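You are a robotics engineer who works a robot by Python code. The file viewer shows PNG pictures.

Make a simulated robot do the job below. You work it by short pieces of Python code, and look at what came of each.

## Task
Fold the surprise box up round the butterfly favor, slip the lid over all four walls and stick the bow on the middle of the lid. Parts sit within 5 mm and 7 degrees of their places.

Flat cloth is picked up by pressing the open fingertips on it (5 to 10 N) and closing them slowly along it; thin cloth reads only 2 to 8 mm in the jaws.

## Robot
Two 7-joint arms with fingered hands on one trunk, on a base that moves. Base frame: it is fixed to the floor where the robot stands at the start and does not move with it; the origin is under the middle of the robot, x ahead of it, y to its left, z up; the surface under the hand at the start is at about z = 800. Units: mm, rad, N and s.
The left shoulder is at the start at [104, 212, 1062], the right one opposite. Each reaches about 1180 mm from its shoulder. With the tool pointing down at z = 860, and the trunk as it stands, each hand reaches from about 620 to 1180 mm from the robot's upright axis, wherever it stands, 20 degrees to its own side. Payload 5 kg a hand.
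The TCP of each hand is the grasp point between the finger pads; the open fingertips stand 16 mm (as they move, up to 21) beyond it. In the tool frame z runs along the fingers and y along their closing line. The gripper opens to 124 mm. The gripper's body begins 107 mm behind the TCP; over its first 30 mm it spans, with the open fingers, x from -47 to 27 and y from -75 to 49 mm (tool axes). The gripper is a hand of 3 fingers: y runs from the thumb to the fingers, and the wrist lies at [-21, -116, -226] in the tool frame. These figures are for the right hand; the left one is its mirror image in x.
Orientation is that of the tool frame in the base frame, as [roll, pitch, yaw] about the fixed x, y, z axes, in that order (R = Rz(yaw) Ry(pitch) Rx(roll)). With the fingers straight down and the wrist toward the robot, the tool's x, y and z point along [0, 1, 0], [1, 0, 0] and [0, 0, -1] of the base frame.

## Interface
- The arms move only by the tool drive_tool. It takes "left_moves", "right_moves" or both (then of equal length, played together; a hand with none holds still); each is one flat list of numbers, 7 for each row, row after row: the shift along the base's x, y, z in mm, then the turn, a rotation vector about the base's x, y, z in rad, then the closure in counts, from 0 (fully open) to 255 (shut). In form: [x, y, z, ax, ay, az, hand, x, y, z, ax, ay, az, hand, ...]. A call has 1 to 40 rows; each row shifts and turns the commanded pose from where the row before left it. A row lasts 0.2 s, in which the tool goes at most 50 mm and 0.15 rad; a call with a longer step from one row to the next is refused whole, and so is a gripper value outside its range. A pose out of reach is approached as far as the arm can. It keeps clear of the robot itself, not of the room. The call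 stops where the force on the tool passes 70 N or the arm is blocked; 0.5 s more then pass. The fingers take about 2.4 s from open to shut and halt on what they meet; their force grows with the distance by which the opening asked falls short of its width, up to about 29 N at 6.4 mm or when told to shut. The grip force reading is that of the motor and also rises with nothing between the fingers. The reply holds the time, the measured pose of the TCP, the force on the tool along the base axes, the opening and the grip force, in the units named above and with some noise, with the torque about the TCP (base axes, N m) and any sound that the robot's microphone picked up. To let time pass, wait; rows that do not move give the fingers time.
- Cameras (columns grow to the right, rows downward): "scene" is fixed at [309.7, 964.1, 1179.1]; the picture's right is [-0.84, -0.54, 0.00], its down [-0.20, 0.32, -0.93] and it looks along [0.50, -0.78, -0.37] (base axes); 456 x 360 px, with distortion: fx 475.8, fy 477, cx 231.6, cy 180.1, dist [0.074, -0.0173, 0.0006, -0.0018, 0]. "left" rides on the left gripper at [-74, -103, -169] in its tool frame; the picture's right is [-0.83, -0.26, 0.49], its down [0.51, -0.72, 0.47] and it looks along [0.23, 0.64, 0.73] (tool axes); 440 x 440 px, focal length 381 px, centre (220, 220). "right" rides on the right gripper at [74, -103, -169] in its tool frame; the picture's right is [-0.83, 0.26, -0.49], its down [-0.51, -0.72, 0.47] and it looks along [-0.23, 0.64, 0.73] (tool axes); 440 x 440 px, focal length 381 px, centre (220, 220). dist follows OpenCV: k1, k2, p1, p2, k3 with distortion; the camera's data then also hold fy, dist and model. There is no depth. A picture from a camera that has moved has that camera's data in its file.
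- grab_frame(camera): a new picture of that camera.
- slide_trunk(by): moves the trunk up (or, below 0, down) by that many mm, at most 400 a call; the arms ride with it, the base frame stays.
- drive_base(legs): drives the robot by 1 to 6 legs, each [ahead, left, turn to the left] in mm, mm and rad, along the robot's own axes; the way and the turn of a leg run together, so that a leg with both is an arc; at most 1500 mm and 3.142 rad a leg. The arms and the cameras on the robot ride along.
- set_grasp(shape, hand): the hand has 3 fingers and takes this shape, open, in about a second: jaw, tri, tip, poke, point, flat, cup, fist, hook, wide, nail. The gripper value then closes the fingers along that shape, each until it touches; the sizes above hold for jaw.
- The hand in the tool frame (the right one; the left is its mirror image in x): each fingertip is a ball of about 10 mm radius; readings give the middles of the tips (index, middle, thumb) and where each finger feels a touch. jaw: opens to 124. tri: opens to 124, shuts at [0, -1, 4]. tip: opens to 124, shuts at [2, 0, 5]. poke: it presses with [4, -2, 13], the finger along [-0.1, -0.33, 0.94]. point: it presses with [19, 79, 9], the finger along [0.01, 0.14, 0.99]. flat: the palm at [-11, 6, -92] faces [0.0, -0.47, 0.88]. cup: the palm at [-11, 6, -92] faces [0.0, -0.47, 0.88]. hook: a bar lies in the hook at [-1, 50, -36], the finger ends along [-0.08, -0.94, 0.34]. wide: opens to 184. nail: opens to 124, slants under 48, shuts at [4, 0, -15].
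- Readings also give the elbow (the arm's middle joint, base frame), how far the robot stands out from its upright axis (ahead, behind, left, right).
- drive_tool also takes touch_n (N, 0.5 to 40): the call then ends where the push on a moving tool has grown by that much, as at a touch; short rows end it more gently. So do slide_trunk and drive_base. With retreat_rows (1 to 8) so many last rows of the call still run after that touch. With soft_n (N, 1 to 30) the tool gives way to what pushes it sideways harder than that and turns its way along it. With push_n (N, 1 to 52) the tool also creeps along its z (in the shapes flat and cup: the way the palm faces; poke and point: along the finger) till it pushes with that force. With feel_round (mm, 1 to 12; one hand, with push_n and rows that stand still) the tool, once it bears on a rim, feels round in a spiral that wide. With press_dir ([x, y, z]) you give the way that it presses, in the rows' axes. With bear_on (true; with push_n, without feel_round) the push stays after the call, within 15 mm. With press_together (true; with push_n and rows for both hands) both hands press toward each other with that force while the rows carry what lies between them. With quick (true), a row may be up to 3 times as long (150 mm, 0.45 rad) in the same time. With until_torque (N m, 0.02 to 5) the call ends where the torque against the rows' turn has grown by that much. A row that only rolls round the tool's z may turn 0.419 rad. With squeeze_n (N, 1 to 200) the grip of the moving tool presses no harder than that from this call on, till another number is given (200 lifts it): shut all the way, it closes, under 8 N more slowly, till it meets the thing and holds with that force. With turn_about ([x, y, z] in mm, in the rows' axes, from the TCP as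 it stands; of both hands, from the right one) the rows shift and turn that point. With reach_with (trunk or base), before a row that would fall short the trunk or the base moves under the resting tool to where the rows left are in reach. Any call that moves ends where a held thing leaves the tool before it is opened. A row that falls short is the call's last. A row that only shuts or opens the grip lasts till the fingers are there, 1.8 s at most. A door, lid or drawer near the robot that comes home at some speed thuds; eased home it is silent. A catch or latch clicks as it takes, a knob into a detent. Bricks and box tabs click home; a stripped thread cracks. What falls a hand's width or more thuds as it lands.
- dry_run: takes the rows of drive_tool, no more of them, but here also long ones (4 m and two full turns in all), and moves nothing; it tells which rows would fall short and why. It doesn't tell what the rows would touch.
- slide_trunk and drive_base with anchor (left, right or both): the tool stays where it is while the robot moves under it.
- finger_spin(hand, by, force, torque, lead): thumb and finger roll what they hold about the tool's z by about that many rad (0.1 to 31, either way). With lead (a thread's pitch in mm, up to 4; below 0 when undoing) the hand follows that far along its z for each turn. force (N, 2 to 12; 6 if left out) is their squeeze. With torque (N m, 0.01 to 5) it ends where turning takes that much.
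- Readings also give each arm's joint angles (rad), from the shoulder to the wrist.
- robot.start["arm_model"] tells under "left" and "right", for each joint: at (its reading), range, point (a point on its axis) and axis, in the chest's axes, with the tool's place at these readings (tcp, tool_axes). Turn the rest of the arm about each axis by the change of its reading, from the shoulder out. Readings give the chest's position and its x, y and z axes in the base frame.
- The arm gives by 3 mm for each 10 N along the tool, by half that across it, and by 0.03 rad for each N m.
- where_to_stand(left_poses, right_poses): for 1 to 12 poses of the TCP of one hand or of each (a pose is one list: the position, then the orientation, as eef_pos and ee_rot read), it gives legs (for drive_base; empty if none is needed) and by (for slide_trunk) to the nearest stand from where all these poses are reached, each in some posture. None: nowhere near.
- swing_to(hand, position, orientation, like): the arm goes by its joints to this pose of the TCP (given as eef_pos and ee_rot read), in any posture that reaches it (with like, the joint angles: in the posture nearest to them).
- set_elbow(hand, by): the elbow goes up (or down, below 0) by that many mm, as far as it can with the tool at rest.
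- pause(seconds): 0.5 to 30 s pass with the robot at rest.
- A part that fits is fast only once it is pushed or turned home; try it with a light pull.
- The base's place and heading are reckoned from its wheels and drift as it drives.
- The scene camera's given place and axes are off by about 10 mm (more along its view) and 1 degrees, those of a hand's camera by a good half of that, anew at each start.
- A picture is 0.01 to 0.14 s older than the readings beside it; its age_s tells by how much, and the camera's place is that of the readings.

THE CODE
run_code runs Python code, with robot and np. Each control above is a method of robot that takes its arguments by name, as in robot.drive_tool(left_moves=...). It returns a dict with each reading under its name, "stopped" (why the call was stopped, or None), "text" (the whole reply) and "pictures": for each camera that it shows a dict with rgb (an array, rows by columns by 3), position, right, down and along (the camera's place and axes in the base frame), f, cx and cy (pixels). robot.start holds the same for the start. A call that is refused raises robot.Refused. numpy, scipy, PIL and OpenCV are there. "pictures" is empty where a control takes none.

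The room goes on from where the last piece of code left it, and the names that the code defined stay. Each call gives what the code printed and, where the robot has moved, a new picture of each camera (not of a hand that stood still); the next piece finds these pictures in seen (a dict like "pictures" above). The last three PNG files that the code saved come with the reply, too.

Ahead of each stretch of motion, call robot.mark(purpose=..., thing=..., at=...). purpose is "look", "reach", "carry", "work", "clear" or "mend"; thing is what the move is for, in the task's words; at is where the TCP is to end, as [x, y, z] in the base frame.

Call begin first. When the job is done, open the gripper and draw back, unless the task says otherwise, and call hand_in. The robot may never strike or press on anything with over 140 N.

Request:
begin()

```text
The code runs in /workdir/runs/start0.
time_s: 0.0
left_eef_pos: [692.5, 520.2, 1061.4]
left_ee_rot: [3.141, 0.001, 1.57]
left_wrist_force: [-0.1, -0.5, -0.1]
left_moment: [0.01, 0.02, 0.03]
left_gripper_width: 123.6
left_gripper_force: 0.1
left_shape: jaw
left_fingertips: [[-9.6, 71.2, 4.0], [16.0, 71.1, 4.6], [-0.5, -72.2, 2.3]]
left_joint angles: [1.543, 0.997, -0.021, 1.831, 1.068, -1.932, 0.246]
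left_elbow: [330.4, 613.2, 925.0]
right_eef_pos: [651.9, -85.5, 1061.5]
right_ee_rot: [-3.141, 0.0, 1.572]
right_wrist_force: [-0.2, 0.1, 0.1]
right_moment: [0.02, 0.01, 0.02]
right_gripper_width: 123.2
right_gripper_force: 0.0
right_shape: jaw
right_fingertips: [[9.0, 70.7, 3.7], [-16.1, 72.6, 5.0], [0.6, -71.8, 1.6]]
right_joint angles: [2.126, 0.642, -0.888, 2.161, 1.154, -2.011, 1.218]
right_elbow: [503.3, -475.5, 1040.8]
trunk travel left (down, up): [-250.0, 313.0]
robot x, y, heading: [-4.3, 3.3, 0.001]
stands out: [788.0, 300.0, 702.0, 569.0]
chest position: [88.8, 0.0, 1073.5]
chest axes: [[0.7945, 0.0, -0.6072], [0.0, 1.0, 0.0], [0.6072, 0.0, 0.7945]]
at 0 s; pictures: scene, right, left
```

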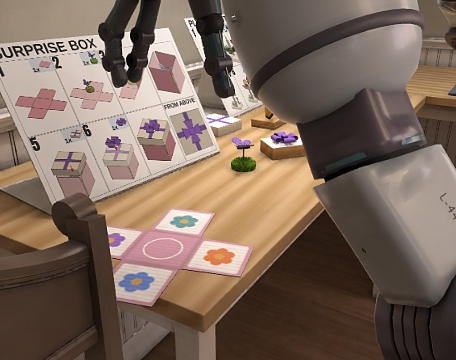

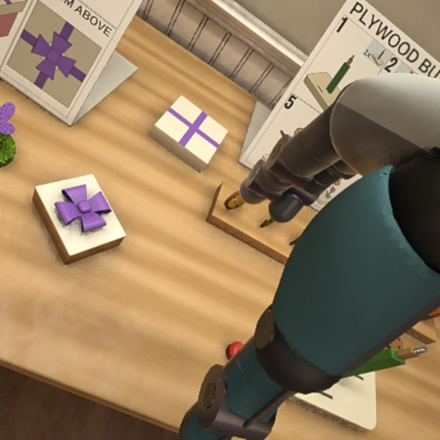

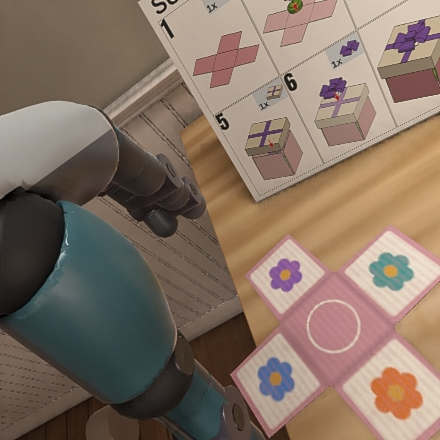

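```python
from PIL import Image
import os
print(os.getcwd())
print(robot.start.keys())
P=robot.start['pictures']
for k,v in P.items():
    print(k,{a:(b if a!='rgb' else b.shape) for a,b in v.items()})
    Image.fromarray(v['rgb']).resize((v['rgb'].shape[1]*3,v['rgb'].shape[0]*3),Image.LANCZOS).save(f's0_{k}.png')
print(robot.start['arm_model'])
```

```text
/workdir/runs/start0
dict_keys(['stopped', 'text', 'time_s', 'left_eef_pos', 'left_ee_rot', 'left_wrist_force', 'left_moment', 'left_gripper_width', 'left_gripper_force', 'left_shape', 'left_fingertips', 'left_joint angles', 'left_elbow', 'right_eef_pos', 'right_ee_rot', 'right_wrist_force', 'right_moment', 'right_gripper_width', 'right_gripper_force', 'right_shape', 'right_fingertips', 'right_joint angles', 'right_elbow', 'trunk travel left (down, up)', 'robot x, y, heading', 'stands out', 'chest position', 'chest axes', 'pictures', 'arm_model'])
scene {'position': array([ 309.7,  964.1, 1179.1]), 'right': array([-0.844 , -0.5363,  0.    ]), 'down': array([-0.2008,  0.316 , -0.9273]), 'along': array([ 0.4973, -0.7827, -0.3744]), 'f': 475.8, 'cx': 231.6, 'cy': 180.1, 'fy': 477.0, 'dist': array([ 0.074 , -0.0173,  0.0006, -0.0018,  0.    ]), 'model': 'radial', 'age_s': 0.122, 'rgb': (360, 456, 3)}
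right {'position': array([ 549.3,  -11.5, 1230.7]), 'right': array([ 0.263 , -0.8297,  0.4923]), 'down': array([-0.7216, -0.5079, -0.4705]), 'along': array([ 0.6405, -0.2314, -0.7323]), 'f': 380.8, 'cx': 220.0, 'cy': 220.0, 'age_s': 0.11, 'rgb': (440, 440, 3)}
left {'position': array([ 588.5,  445.4, 1230.5]), 'right': array([-0.2626, -0.8304, -0.4916]), 'down': array([-0.7222,  0.5069, -0.4706]), 'along': array([ 0.6399,  0.2314, -0.7328]), 'f': 380.8, 'cx': 220.0, 'cy': 220.0, 'age_s': 0.133, 'rgb': (440, 440, 3)}
{'left': {'at': [1.54287, 0.99641, -0.02129, 1.83172, 1.06727, -1.93173, 0.24574], 'range': [[-1.15192, 2.96706], [-0.40143, 2.56563], [-2.56563, 2.56563], [0.03491, 2.51327], [-2.86234, 2.86234], [-2.00713, 2.00713], [-3.00197, 3.00197]], 'point': [[20.0, 127.9, 0.0], [20.0, 211.7, 0.0], [97.9, 332.2, -2.2], [281.5, 612.9, 28.6], [287.2, 609.8, 174.3], [258.4, 541.4, 465.3], [311.4, 541.4, 450.5]], 'axis': [[0.0, -1.0, 0.0], [0.0279, 0.0, 0.9996], [-0.5431, -0.8395, 0.0151], [0.8384, -0.5432, -0.0447], [0.0959, 0.2277, -0.969], [-0.0655, -0.9699, -0.2344], [-0.9631, 0.0, 0.2691]], 'slides': [False, False, False, False, False, False, False], 'tcp': [487.3, 520.1, 356.4], 'tool_axes': [[0.0, 1.0, 0.0], [0.7945, 0.0, 0.6072], [0.6072, 0.0, -0.7945]]}, 'right': {'at': [2.12564, 0.64298, -0.88837, 2.16019, 1.15314, -2.0101, 1.21876], 'range': [[-1.15192, 2.96706], [-0.40143, 2.56563], [-2.56563, 2.56563], [0.03491, 2.51327], [-2.86234, 2.86234], [-2.00713, 2.00713], [-3.00197, 3.00197]], 'point': [[20.0, -128.0, 0.0], [20.0, -211.7, 0.0], [117.6, -297.8, 60.5], [347.7, -476.3, 229.8], [323.2, -361.7, 316.6], [225.5, -106.6, 441.2], [278.5, -106.6, 426.4]], 'axis': [[0.0, -1.0, 0.0], [0.5269, 0.0, -0.8499], [0.6802, -0.5996, 0.4216], [-0.7303, -0.5047, 0.4604], [-0.3255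, 0.8496, 0.415], [0.2527, -0.3448, 0.904], [0.9631, 0.0, -0.2692]], 'slides': [False, False, False, False, False, False, False], 'tcp': [454.4, -85.3, 332.3], 'tool_axes': [[0.0, 1.0, 0.0], [0.7946, 0.0, 0.6071], [0.6071, 0.0, -0.7946]]}}
at 0 s; pictures: s0_scene.png, s0_right.png, s0_left.png
```

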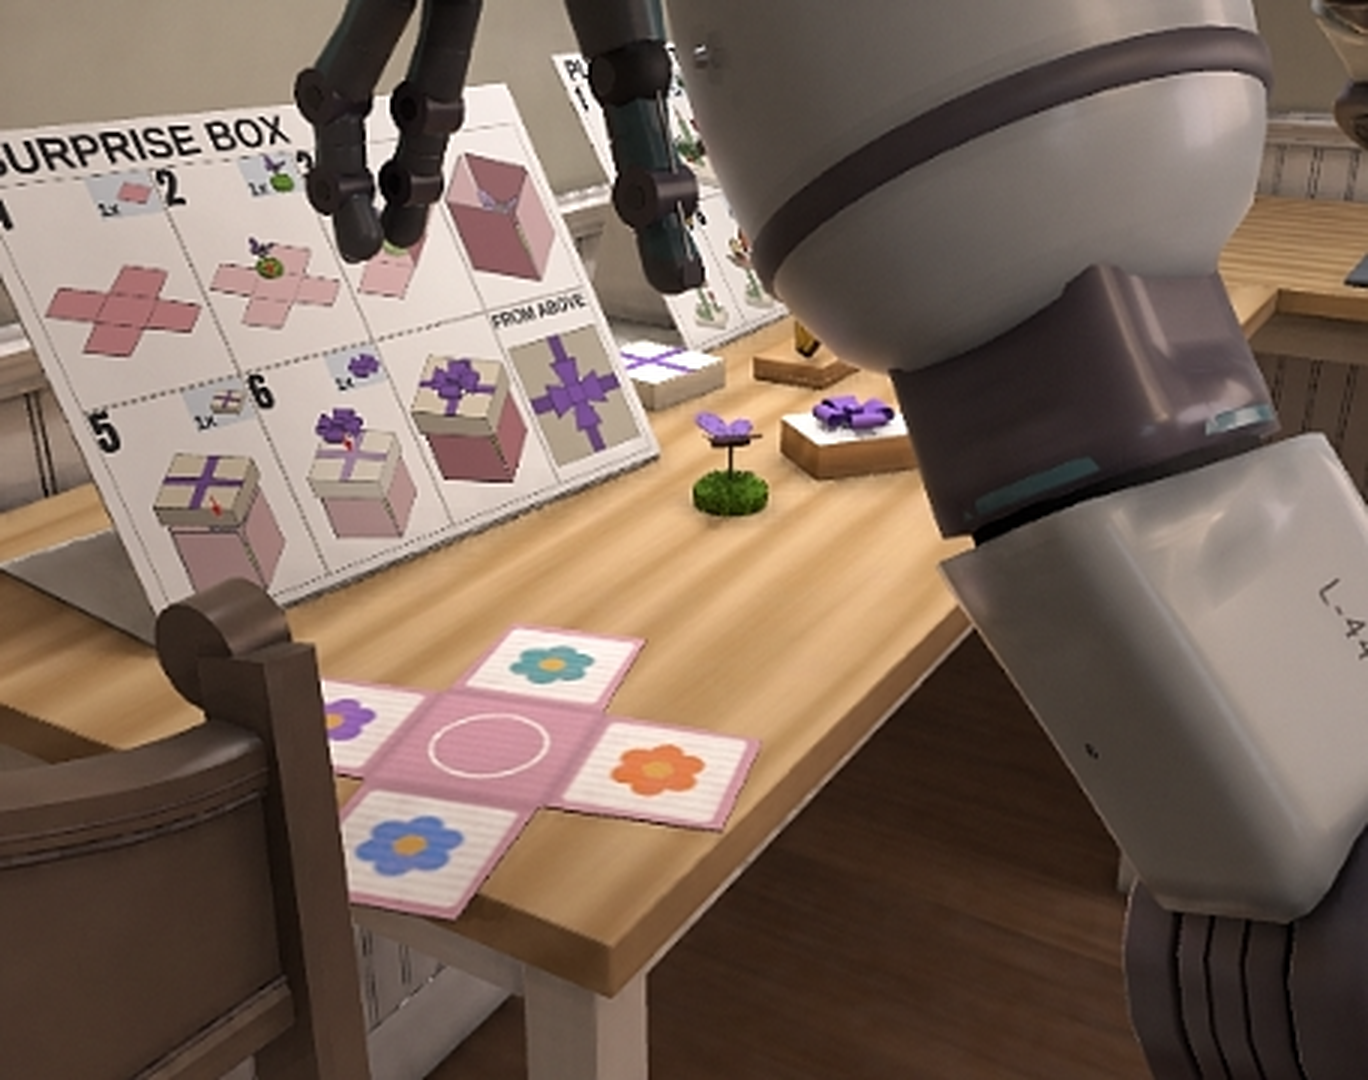

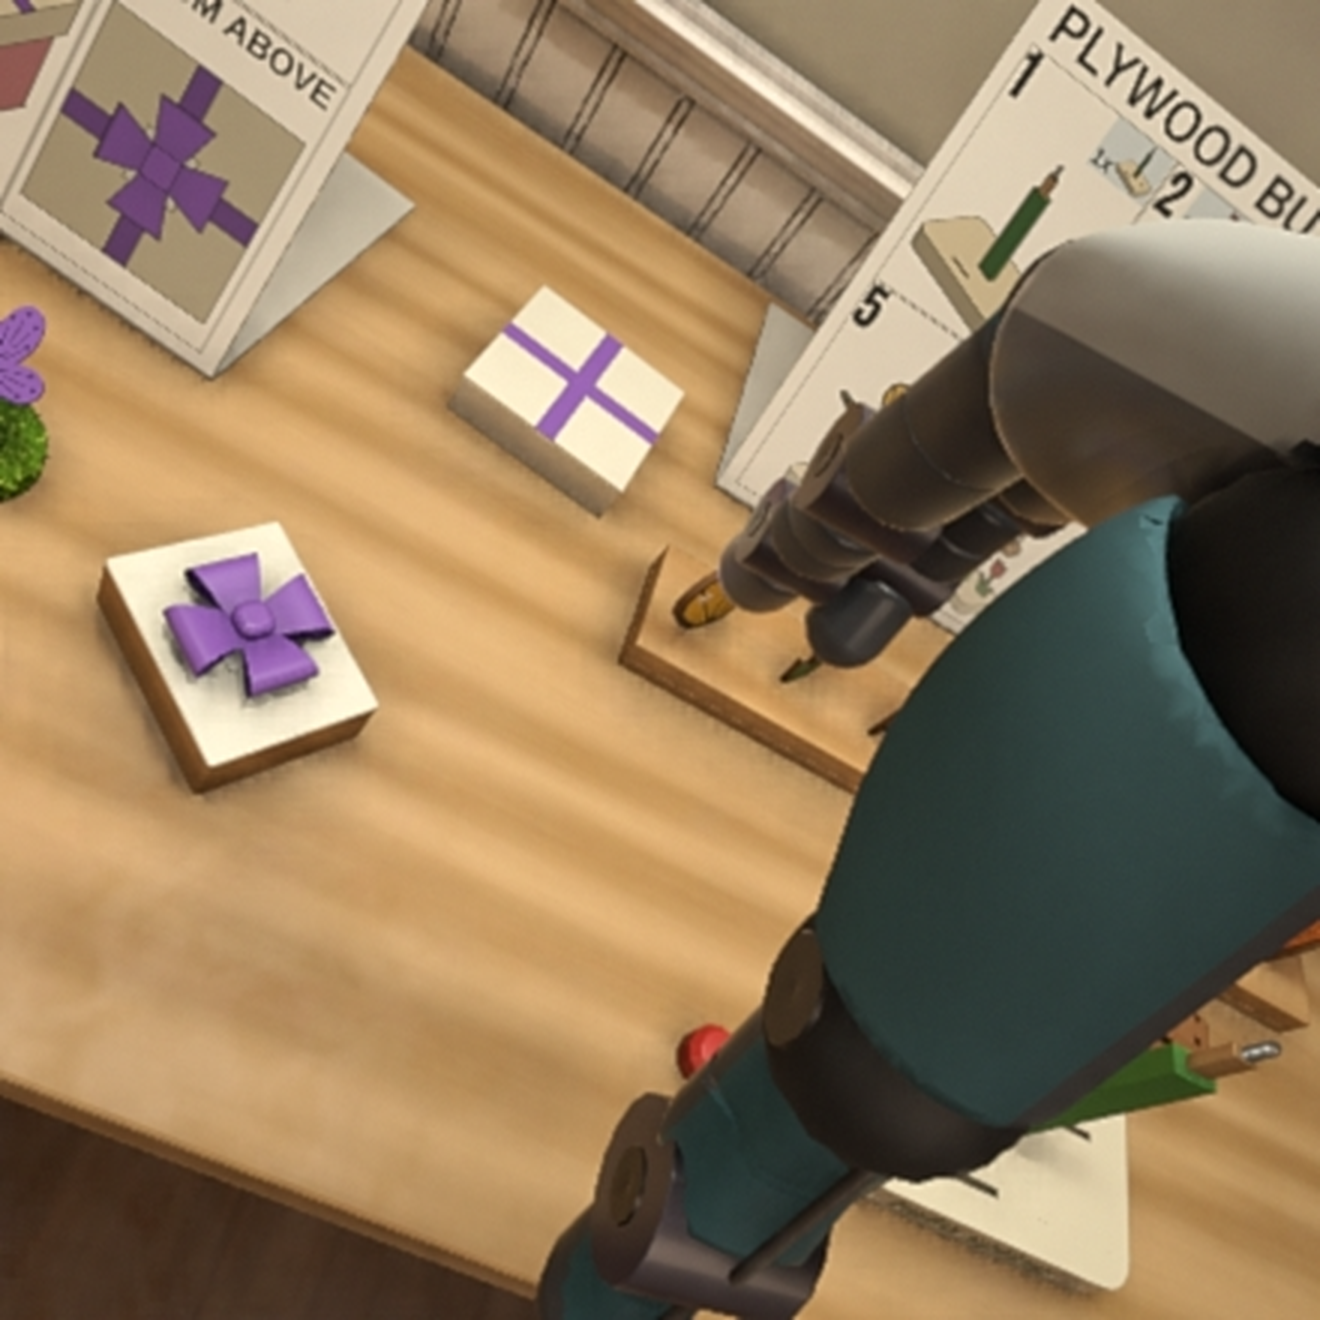

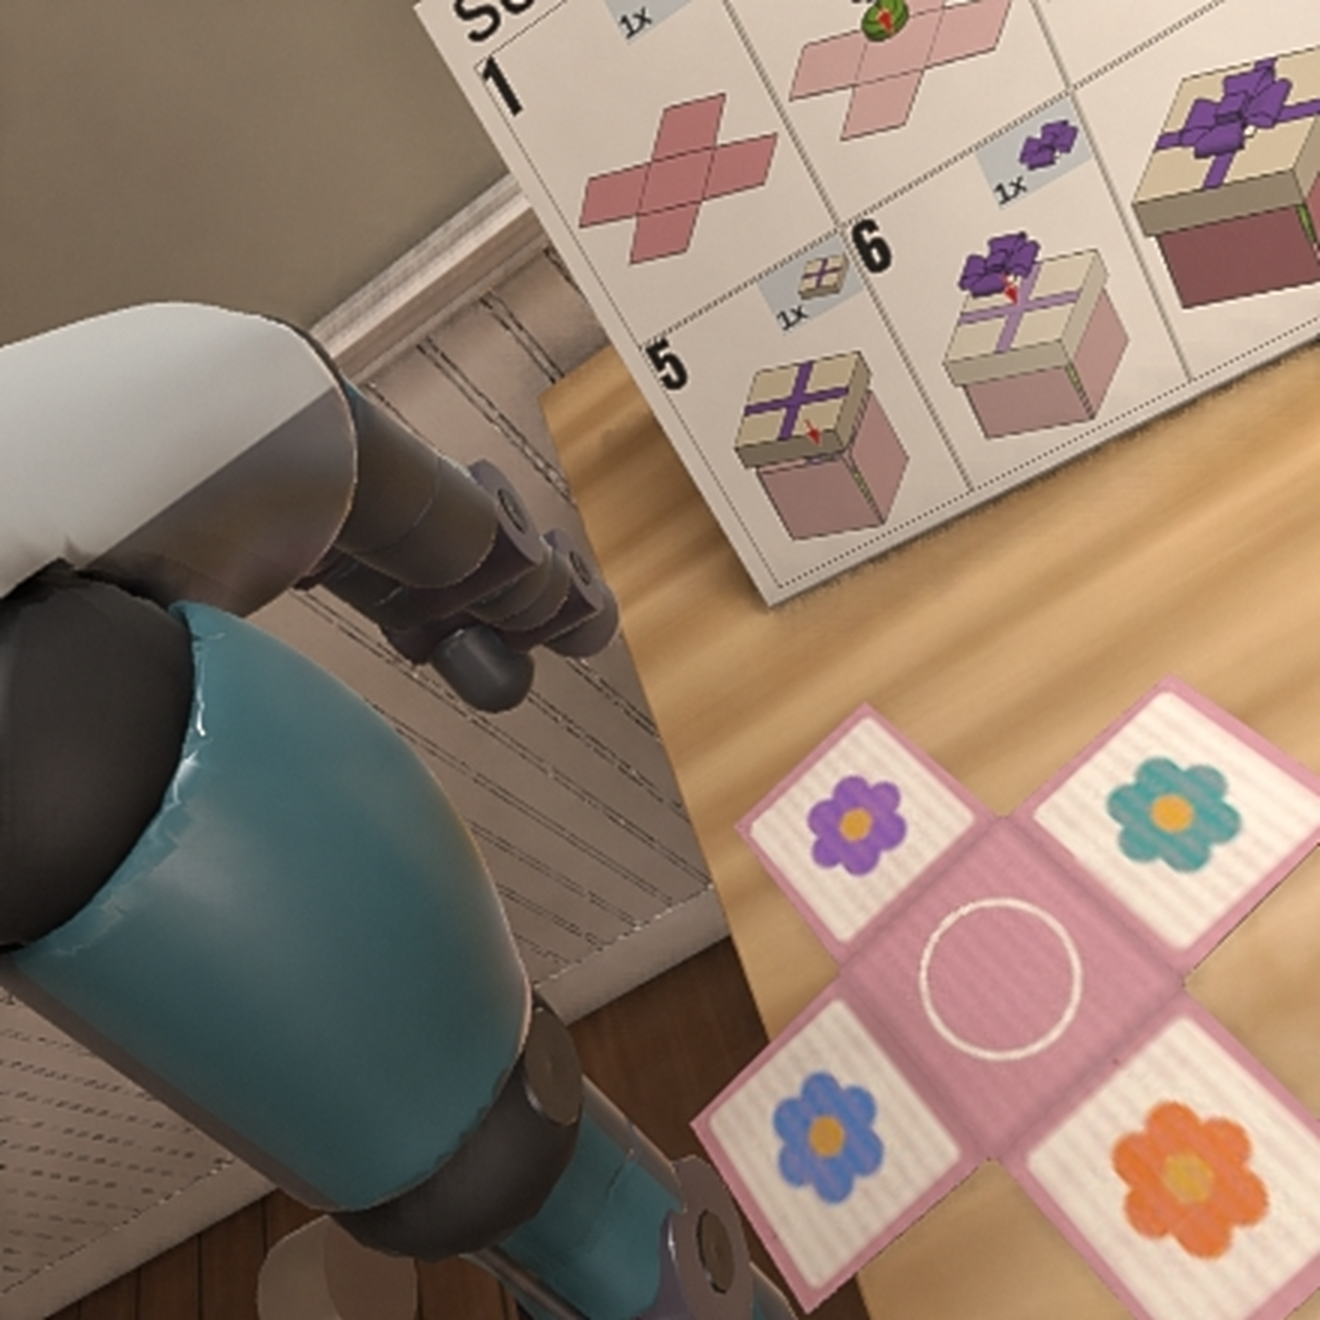

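```python
import cv2
from scipy.spatial.transform import Rotation as Rot
def grab(cam,n=1):
    ims=[];p=None
    for i in range(n):
        r=robot.grab_frame(camera=cam)
        p=r['pictures'][cam]; ims.append(p['rgb'].astype(float))
    p=dict(p); p['rgb']=np.clip(np.mean(ims,0),0,255).astype(np.uint8)
    return p
def ray(p,u,v):
    if 'dist' in p:
        K=np.array([[p['f'],0,p['cx']],[0,p['fy'],p['cy']],[0,0,1]])
        x,y=cv2.undistortPoints(np.array([[[u,v]]],float),K,np.array(p['dist'],float))[0,0]
    else:
        x=(u-p['cx'])/p['f'];y=(v-p['cy'])/p['f']
    d=x*np.array(p['right'])+y*np.array(p['down'])+np.array(p['along'])
    return np.array(p['position'],float),d/np.linalg.norm(d)
def onz(p,u,v,z):
    o,d=ray(p,u,v); return o+d*(z-o[2])/d[2]
def proj(p,X):
    X=np.atleast_2d(np.array(X,float))-np.array(p['position'])
    c=np.stack([X@p['right'],X@p['down'],X@p['along']],1)
    x=c[:,0]/c[:,2];y=c[:,1]/c[:,2]
    if 'dist' in p:
        k1,k2,p1,p2,k3=p['dist'];r2=x*x+y*y;g=1+k1*r2+k2*r2**2+k3*r2**3
        x,y=x*g+2*p1*x*y+p2*(r2+2*x*x),y*g+p1*(r2+2*y*y)+2*p2*x*y
    return np.stack([p['f']*x+p['cx'],p.get('fy',p['f'])*y+p['cy']],1)
def tri(obs):
    A=np.zeros((3,3));b=np.zeros(3);rs=[]
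    for p,u,v in obs:
        o,d=ray(p,u,v);M=np.eye(3)-np.outer(d,d);A+=M;b+=M@o;rs.append((o,M))
    X=np.linalg.solve(A,b)
    return X,[round(float(np.linalg.norm(M@(X-o))),1) for o,M in rs]
def crop(p,box,s,name,grid=10,pts=None):
    x0,y0,x1,y1=box
    im=p['rgb'] if isinstance(p,dict) else p
    # pixel centre convention: pixel index i has coordinate i
    M=np.array([[s,0,-x0*s],[0,s,-y0*s]],float)
    out=cv2.warpAffine(im,M,(int((x1-x0)*s),int((y1-y0)*s)),flags=cv2.INTER_CUBIC)
    out=np.ascontiguousarray(out)
    if grid:
        for x in range(int(np.ceil(x0/grid)*grid),int(x1),grid):
            X=int((x-x0)*s);cv2.line(out,(X,0),(X,8),(255,255,0),1);cv2.putText(out,str(x),(X+2,18),cv2.FONT_HERSHEY_SIMPLEX,0.38,(255,255,0),1)
        for y in range(int(np.ceil(y0/grid)*grid),int(y1),grid):
            Y=int((y-y0)*s);cv2.line(out,(0,Y),(8,Y),(255,255,0),1);cv2.putText(out,str(y),(10,Y+4),cv2.FONT_HERSHEY_SIMPLEX,0.38,(255,255,0),1)
    if pts is not None:
        for u,v in pts:
            cv2.drawMarker(out,(int(round((u-x0)*s)),int(round((v-y0)*s))),(0,255,255),cv2.MARKER_CROSS,9,1)
    Image.fromarray(out).save(name)
S0=grab('scene',8);L0=grab('left',6);R0=grab('right',6)
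crop(S0,(0,20,230,210),6,'a.png',20)
crop(S0,(190,100,320,190),10,'b.png')
crop(S0,(90,195,270,320),7,'c.png')
print(robot.grab_frame(camera='scene')['text'])
```

```text
taken
at 0 s; pictures: a.png, b.png, c.png
```

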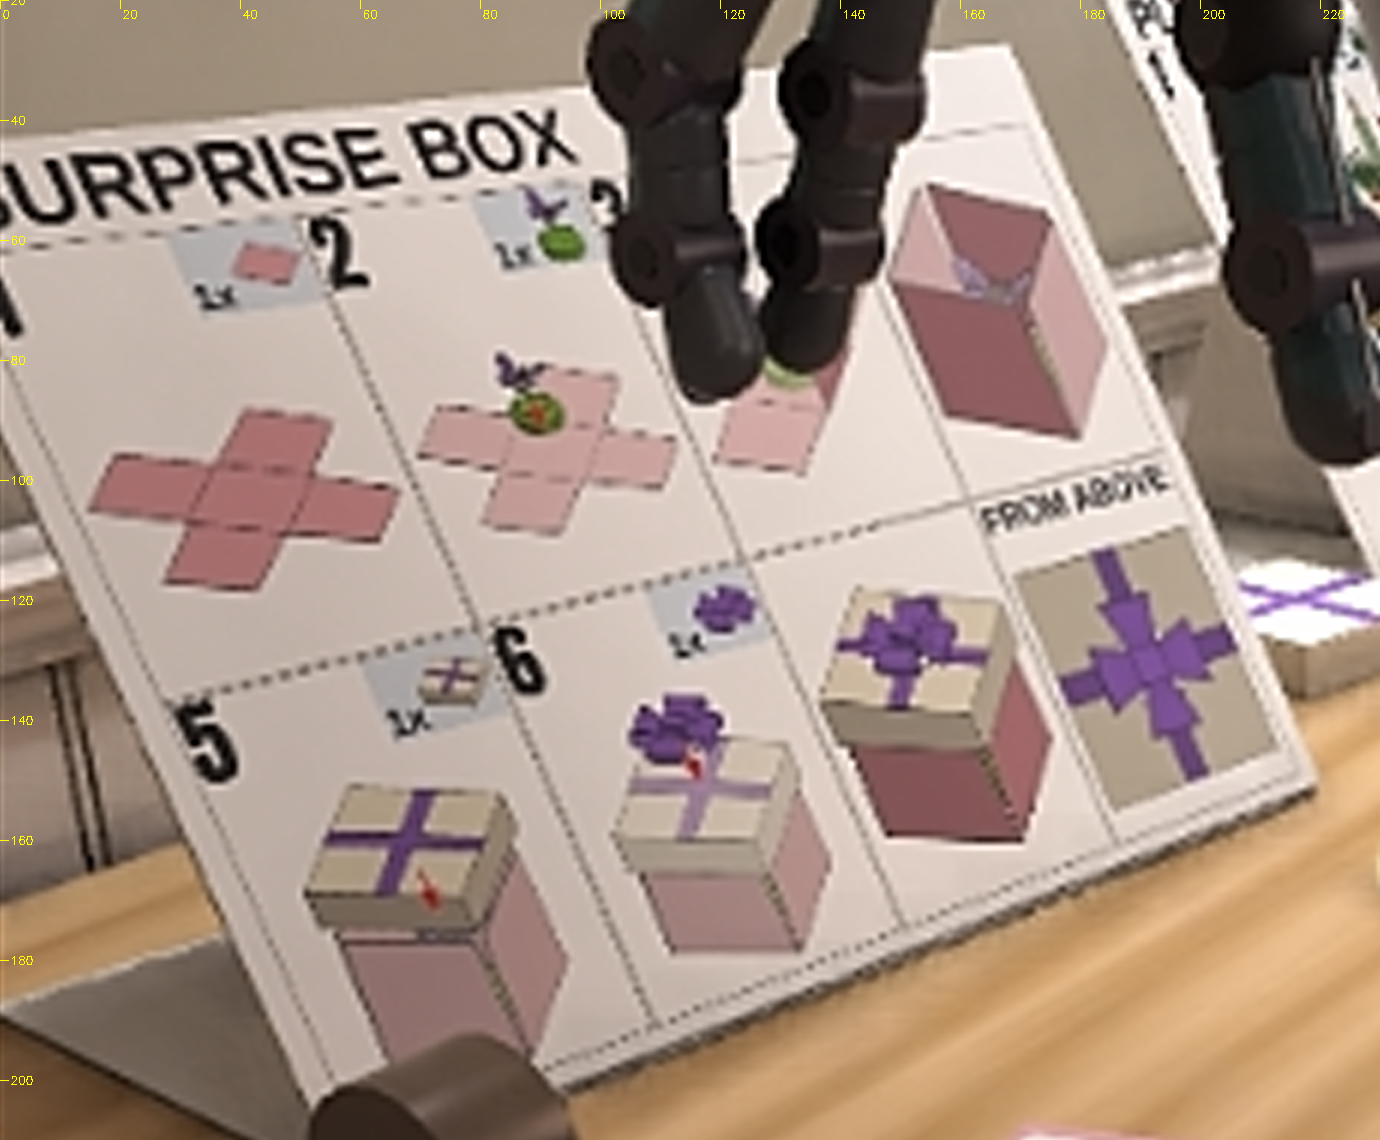

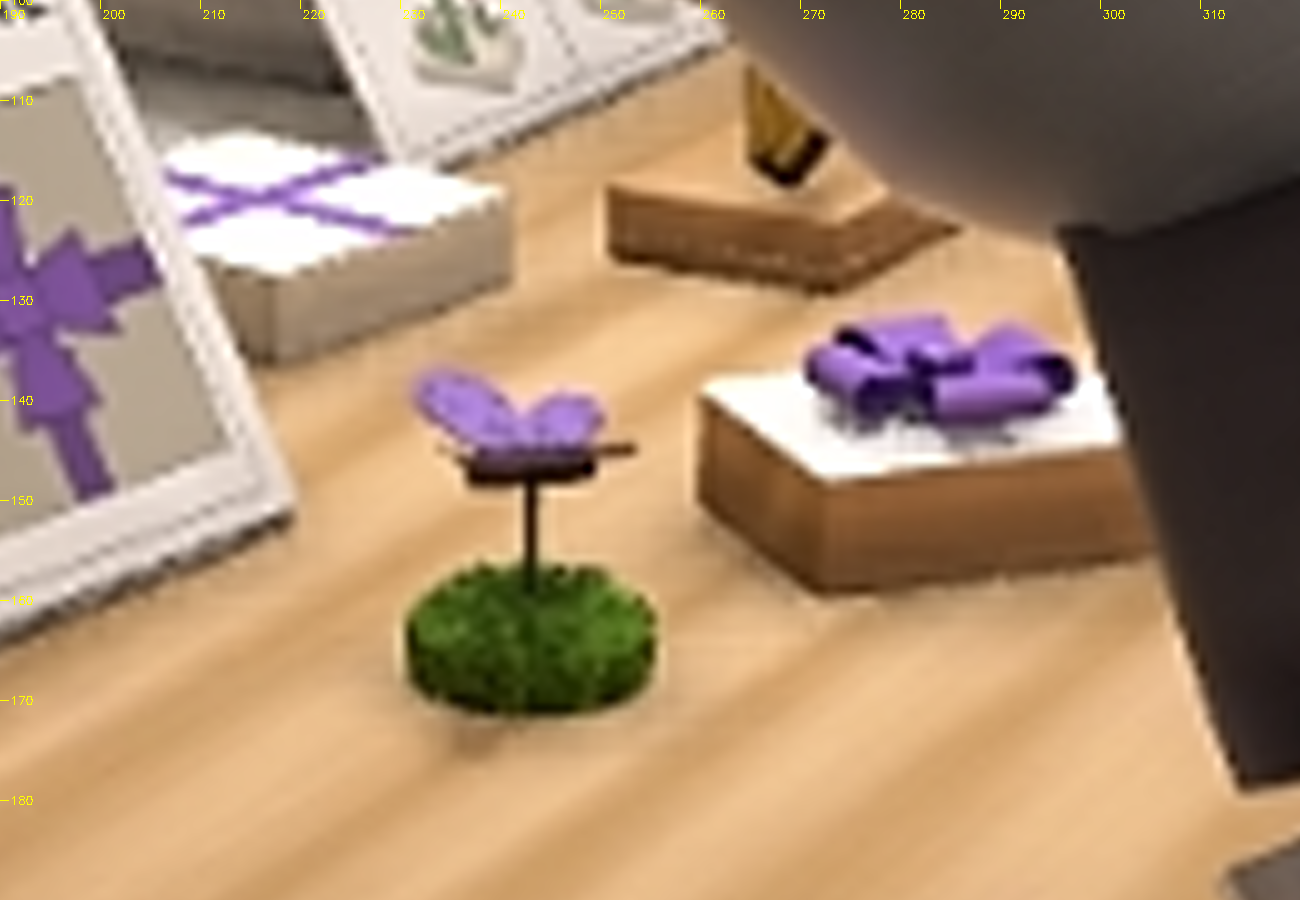

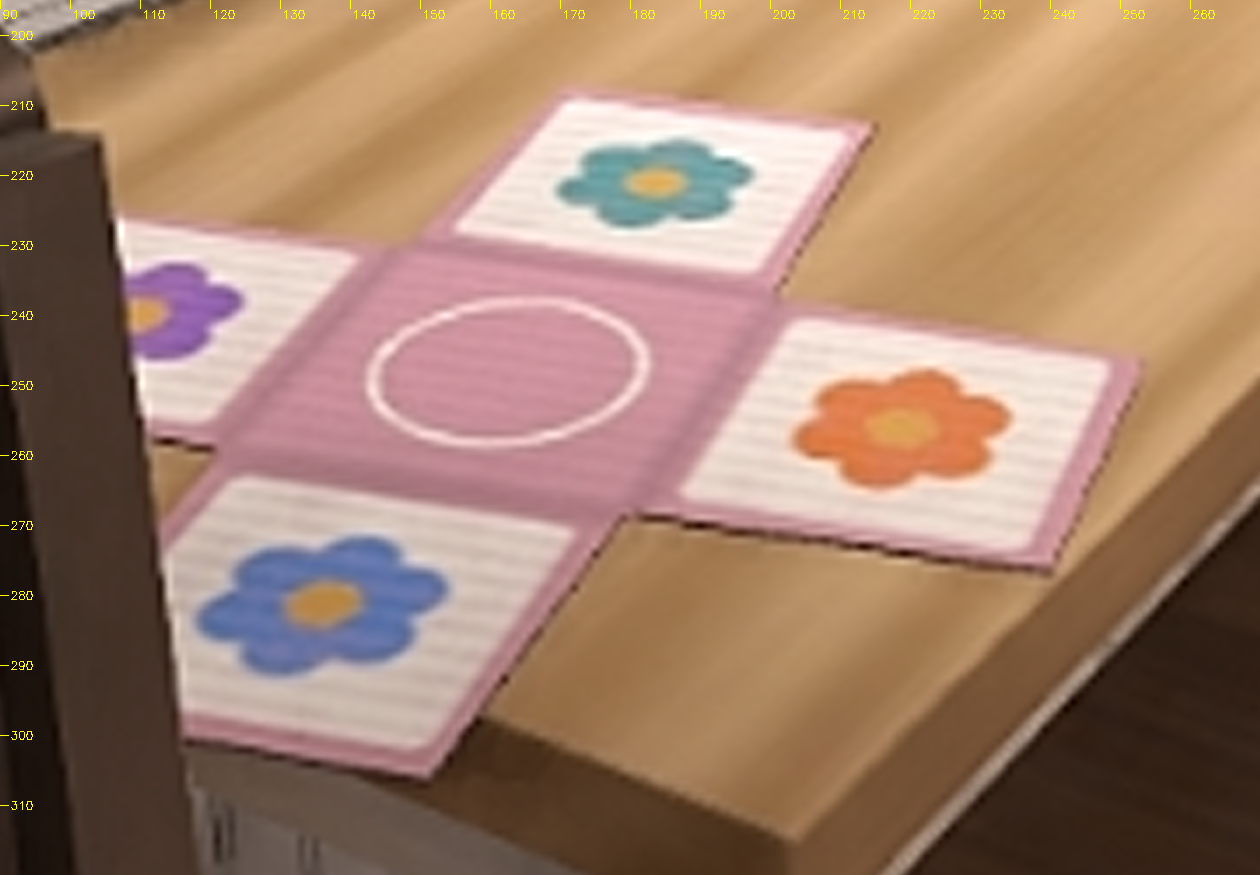

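```python
crop(L0,(220,215,440,440),6,'a.png')
crop(R0,(0,80,240,280),6,'b.png')
crop(L0,(130,0,440,210),4.5,'c.png',20)
```

```text
at 0 s; pictures: a.png, b.png, c.png
```

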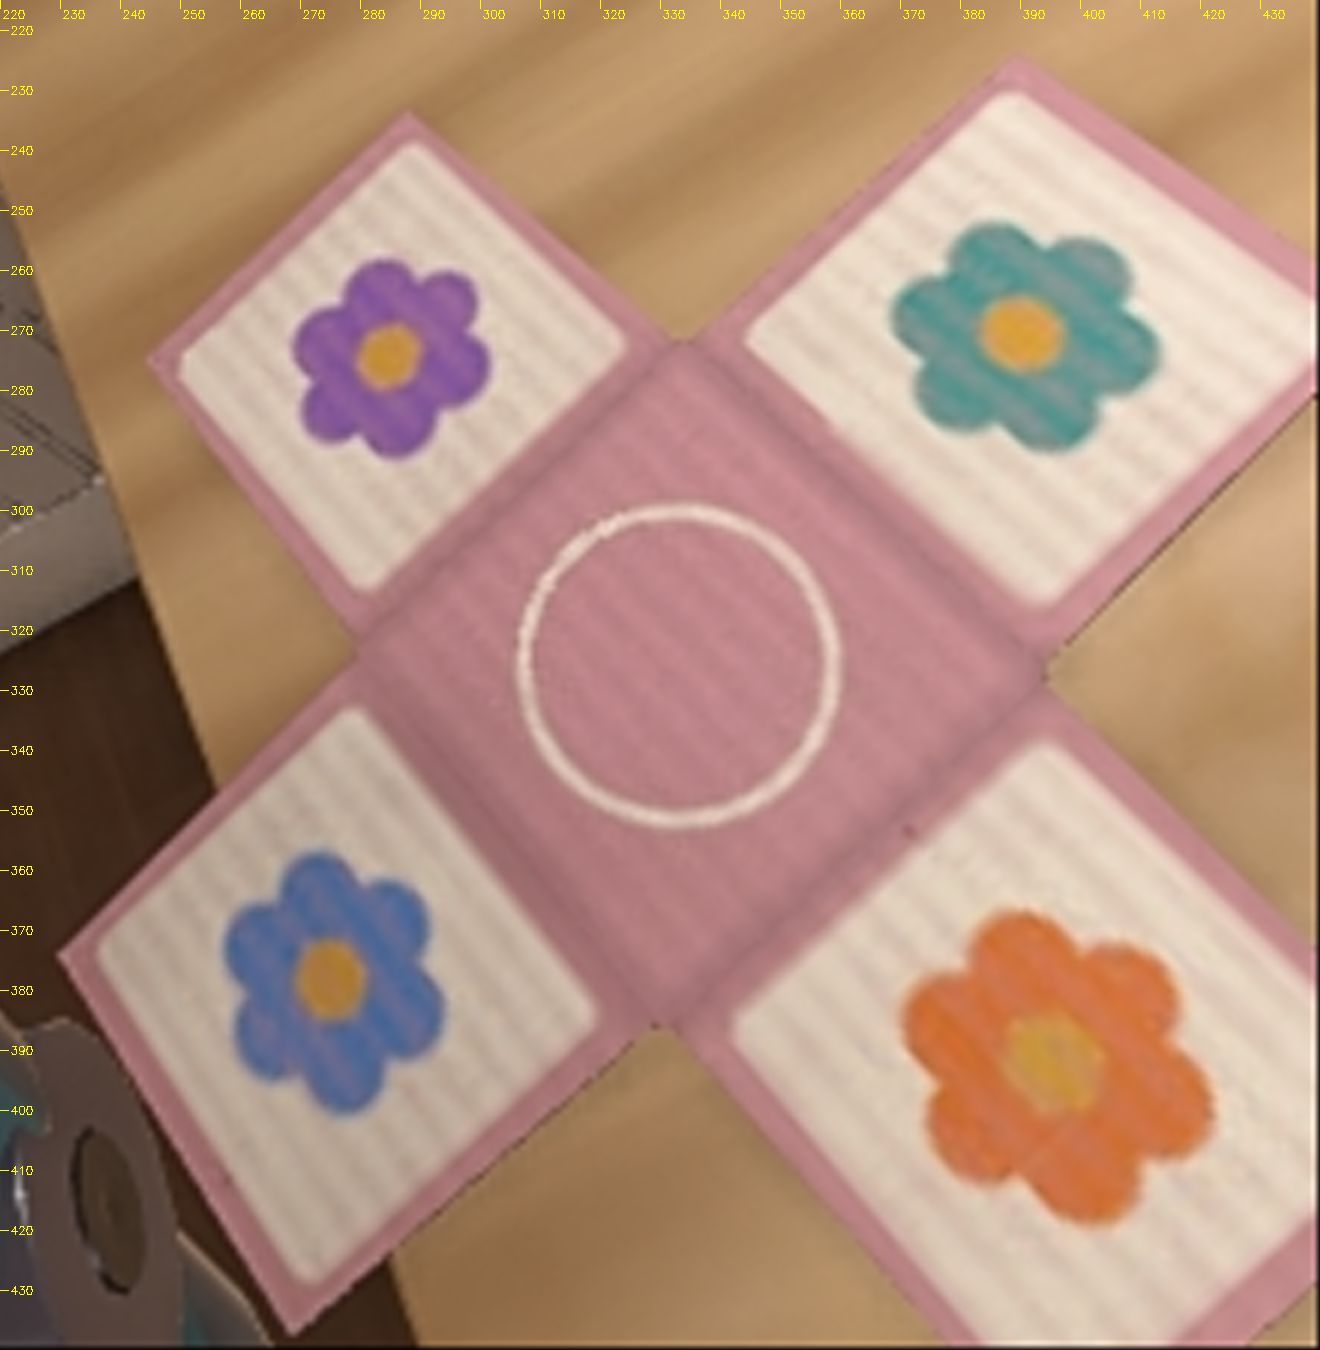

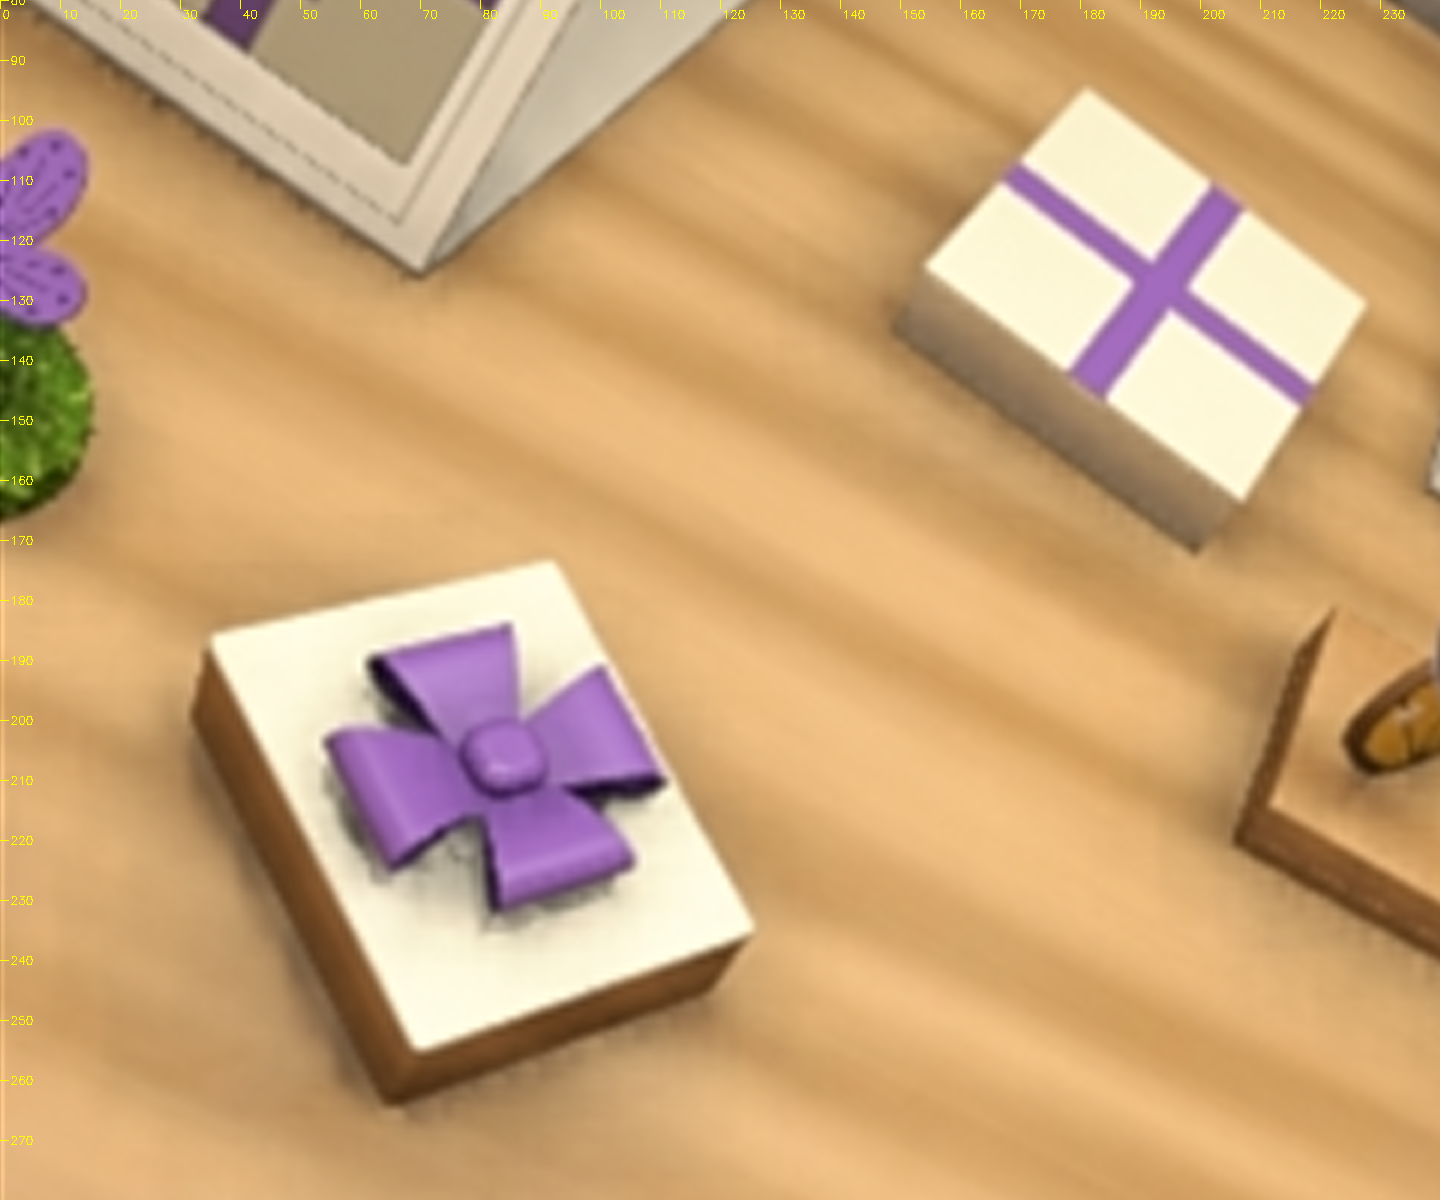

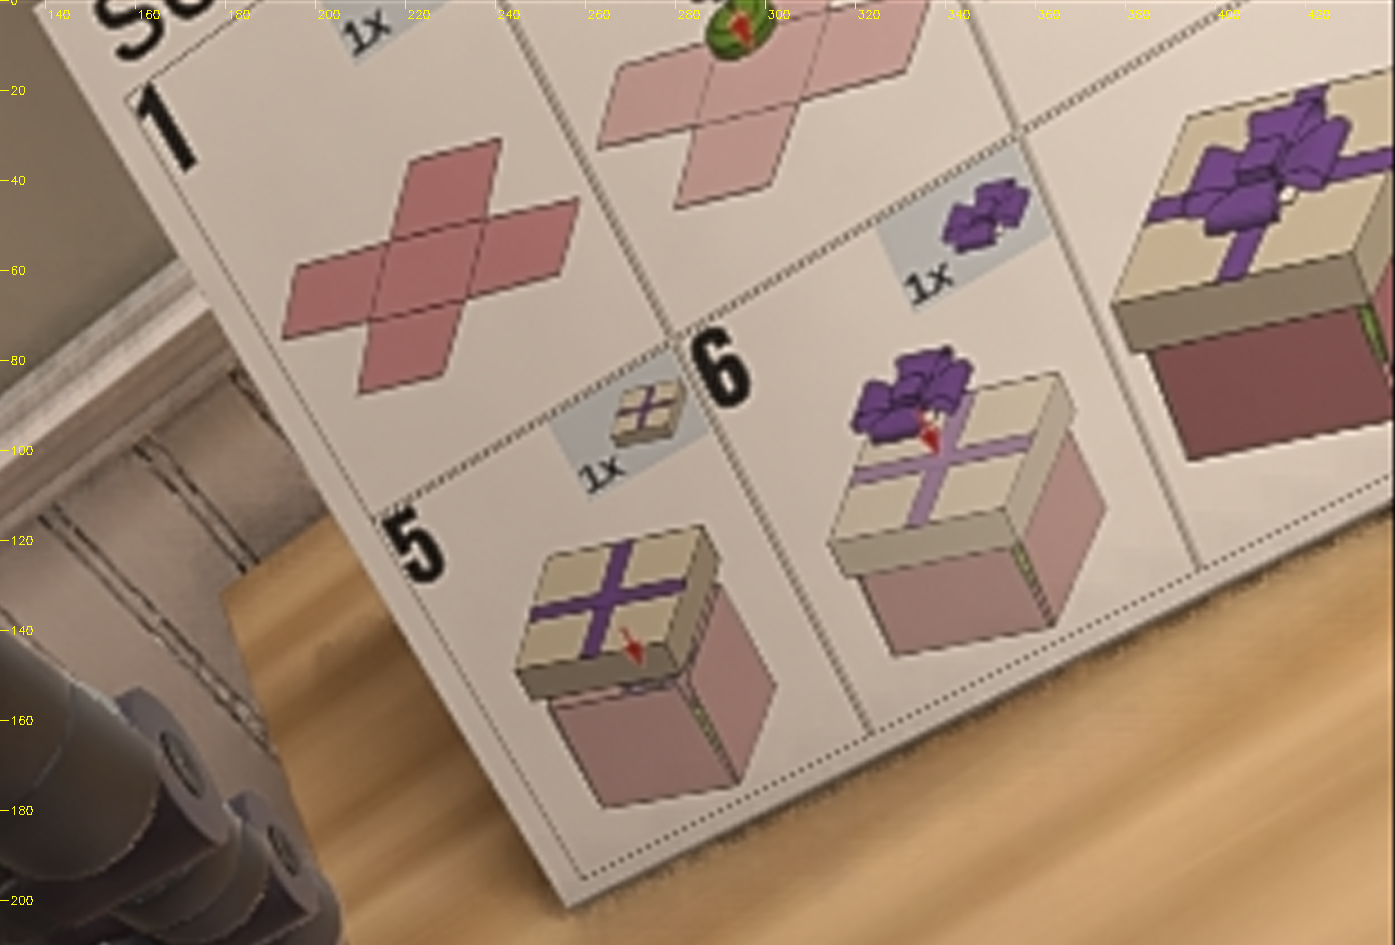

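```python
np.set_printoptions(precision=1,suppress=True)
def LA(x,y): return (220+x/6,215+y/6)
def SC(x,y): return (90+x/7,195+y/7)
def RB(x,y): return (x/6,80+y/6)
def SB(x,y): return (190+x/10,100+y/10)
pairs={
'teal':(LA(1021,334),SC(656,182)),
'purple':(LA(389,357),SC(137,314)),
'blue':(LA(331,980),SC(323,604)),
'orange':(LA(1052,1063),SC(901,427)),
'ring':(LA(678,664),SC(508,371)),
'in_teal_purple':(LA(684,342),SC(405,243)),
'in_teal_orange':(LA(1045,675),SC(776,296)),
'in_blue_orange':(LA(660,1025),SC(630,514)),
'in_blue_purple':(LA(358,650),SC(217,448)),
'teal_far':(LA(1015,56),SC(560,88)),
'blue_near':(LA(293,1336),SC(430,777)),
'blue_tableedge':(LA(388,1252),SC(480,718)),
}
for k,(a,b) in pairs.items():
    X,e=tri([(L0,*a),(S0,*b)]);print(k,X,e,'L z801',onz(L0,*a,801),'S z801',onz(S0,*b,801))
print()
for k,a in dict(purple1=LA(408,111),purple2=LA(147,358),blue1=LA(58,956),edge1=LA(0,180),edge2=LA(215,790),edge3=LA(416,1345),farcorner=(130+222/4.5,598/4.5),sheetL=(130+568/4.5,908/4.5)).items():
    print(k,onz(L0,*a,801))
for k,a in dict(teal2=SC(876,124),or1=SC(1143,360),or2=SC(1052,568),corner=SC(795,840),edge=SC(1259,380)).items():
    print(k,onz(S0,*a,801))
pairs={
'lid_nearleft':(RB(924,267),SB(275,273)),
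'lid_nearleft_b':(RB(892,326),SB(275,365)),
'lid_nearright':(RB(1243,501),SB(508,189)),
'lid_nearright_b':(RB(1198,554),SB(512,277)),
'lid_c':(RB(1160,287),SB(262,197)),
'lid_farright':(RB(1367,305),SB(240,130)),
'sheetR':(RB(418,274),SB(295,515)),
'blk_left':(RB(209,636),SB(826,478)),
'blk_left_b':(RB(192,715),SB(826,593)),
'blk_far':(RB(553,561),SB(698,388)),
'bow':(RB(503,752),SB(940,350)),
}
for k,(a,b) in pairs.items():
    X,e=tri([(R0,*a),(S0,*b)]);print(k,X,e)
print('favor',onz(S0,*SB(531,668),800))
```

```text
teal [755.9 414.9 824.1] [3.5, 3.5] L z801 [768.9 414.8 801. ] S z801 [780.4 379.3 801. ]
purple [814.8 519.9 820.8] [1.6, 1.6] L z801 [827.5 524.4 801. ] S z801 [840.2 495.6 801. ]
blue [710.2 576.6 816.7] [3.4, 3.4] L z801 [718.1 583.7 801. ] S z801 [723.2 559.6 801. ]
orange [651.4 470.4 819.6] [5.1, 5.1] L z801 [659.  474.1 801. ] S z801 [663.6 443.6 801. ]
ring [732.9 495.  819.8] [2.9, 2.9] L z801 [742.4 498.9 801. ] S z801 [751.2 470.5 801. ]
in_teal_purple [786.  466.7 822.6] [2.4, 2.4] L z801 [799.  469.1 801. ] S z801 [811.5 436.9 801. ]
in_teal_orange [703.  441.4 821.7] [4.2, 4.2] L z801 [712.9 443.3 801. ] S z801 [720.8 410.8 801. ]
in_blue_orange [679.5 524.  818.5] [4.7, 4.7] L z801 [687.8 529.8 801. ] S z801 [691.9 502.  801. ]
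in_blue_purple [763.1 549.  819.1] [2.2, 2.2] L z801 [773.  554.8 801. ] S z801 [782.8 528.3 801. ]
teal_far [804.5 388.7 825.3] [2.1, 2.1] L z801 [819.8 386.3 801. ] S z801 [835.5 349.4 801. ]
blue_near [660.1 604.6 815. ] [4.3, 4.3] L z801 [666.5 612.7 801. ] S z801 [668.5 590.2 801. ]
blue_tableedge [666.4 584.4 812.6] [4.4, 4.4] L z801 [672.6 590.8 801. ] S z801 [672.4 571.8 801. ]

purple1 [879.6 497.3 801. ]
purple2 [856.6 574.8 801. ]
blue1 [744.8 636.2 801. ]
edge1 [921.7 594.3 801. ]
edge2 [760.6 593.2 801. ]
edge3 [657.8 591.5 801. ]
farcorner [1213.4  598.5  801. ]
sheetL [957.  518.1 801. ]
teal2 [752.6 322.7 801. ]
or1 [633.6 390.5 801. ]
or2 [607.6 472.3 801. ]
corner [601.6 569.5 801. ]
edge [607.4 384.3 801. ]
lid_nearleft [960.1   9.2 857. ] [2.5, 2.5]
lid_nearleft_b [961.3   8.9 833.4] [3.2, 3.2]
lid_nearright [947.7 -81.5 860.5] [3.0, 3.0]
lid_nearright_b [946.8 -81.2 837.4] [3.8, 3.8]
lid_c [997.6 -40.4 860.1] [2.5, 2.5]
lid_farright [1037.6  -89.6  861.7] [1.8, 1.8]
sheetR [897.4  96.6 830.5] [4.0, 4.0]
blk_left [774.4  73.9 855.9] [6.5, 6.5]
blk_left_b [774.2  73.4 829.1] [6.9, 6.9]
blk_far [827.1  35.4 857.5] [5.4, 5.4]
bow [773.6  21.  871.7] [6.3, 6.3]
favor [834.5  89.1 800. ]
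at 0 s; pictures: none, as the robot has not moved
```

```python
st=robot.start
def pose(r,h):
    return np.array(r[h+'_eef_pos'],float),Rot.from_euler('xyz',r[h+'_ee_rot']).as_matrix()
def tips(r,h):
    p,R=pose(r,h);return p+np.array(r[h+'_fingertips'])@R.T
tl=tips(st,'left');tr=tips(st,'right')
print(tl,proj(S0,tl),proj(L0,tl),proj(R0,tr))
crop(S0,(90,0,250,110),8,'a.png',pts=proj(S0,tl))
crop(L0,(110,130,230,260),8,'b.png',pts=proj(L0,tl))
crop(R0,(220,130,340,260),8,'c.png',pts=proj(R0,tr))
print('chair knob',tri([(L0,112,425),(S0,74,210)]))
for z in (850,900,950,1000): print(z,onz(L0,112,425,z),onz(S0,74,210,z))
```

```text
[[ 763.7  510.5 1057.5]
 [ 763.6  536.1 1056.8]
 [ 620.3  519.8 1059.1]] [[124.5  86.8]
 [110.1  90.6]
 [210.8 100.2]] [[197.5 201.9]
 [167.4 221.8]
 [253.1 442.6]] [[241.5 203.9]
 [271.1 221.8]
 [184.7 444.7]]
chair knob (array([688.2, 674.2, 966.5]), [2.0, 2.0])
850 [734.8 777.9 850. ] [890.  516.7 850. ]
900 [715.6 734.2 900. ] [801.9 584.7 900. ]
950 [696.4 690.5 950. ] [713.7 652.6 950. ]
1000 [ 677.1  646.8 1000. ] [ 625.5  720.6 1000. ]
at 0 s; pictures: a.png, b.png, c.png
```

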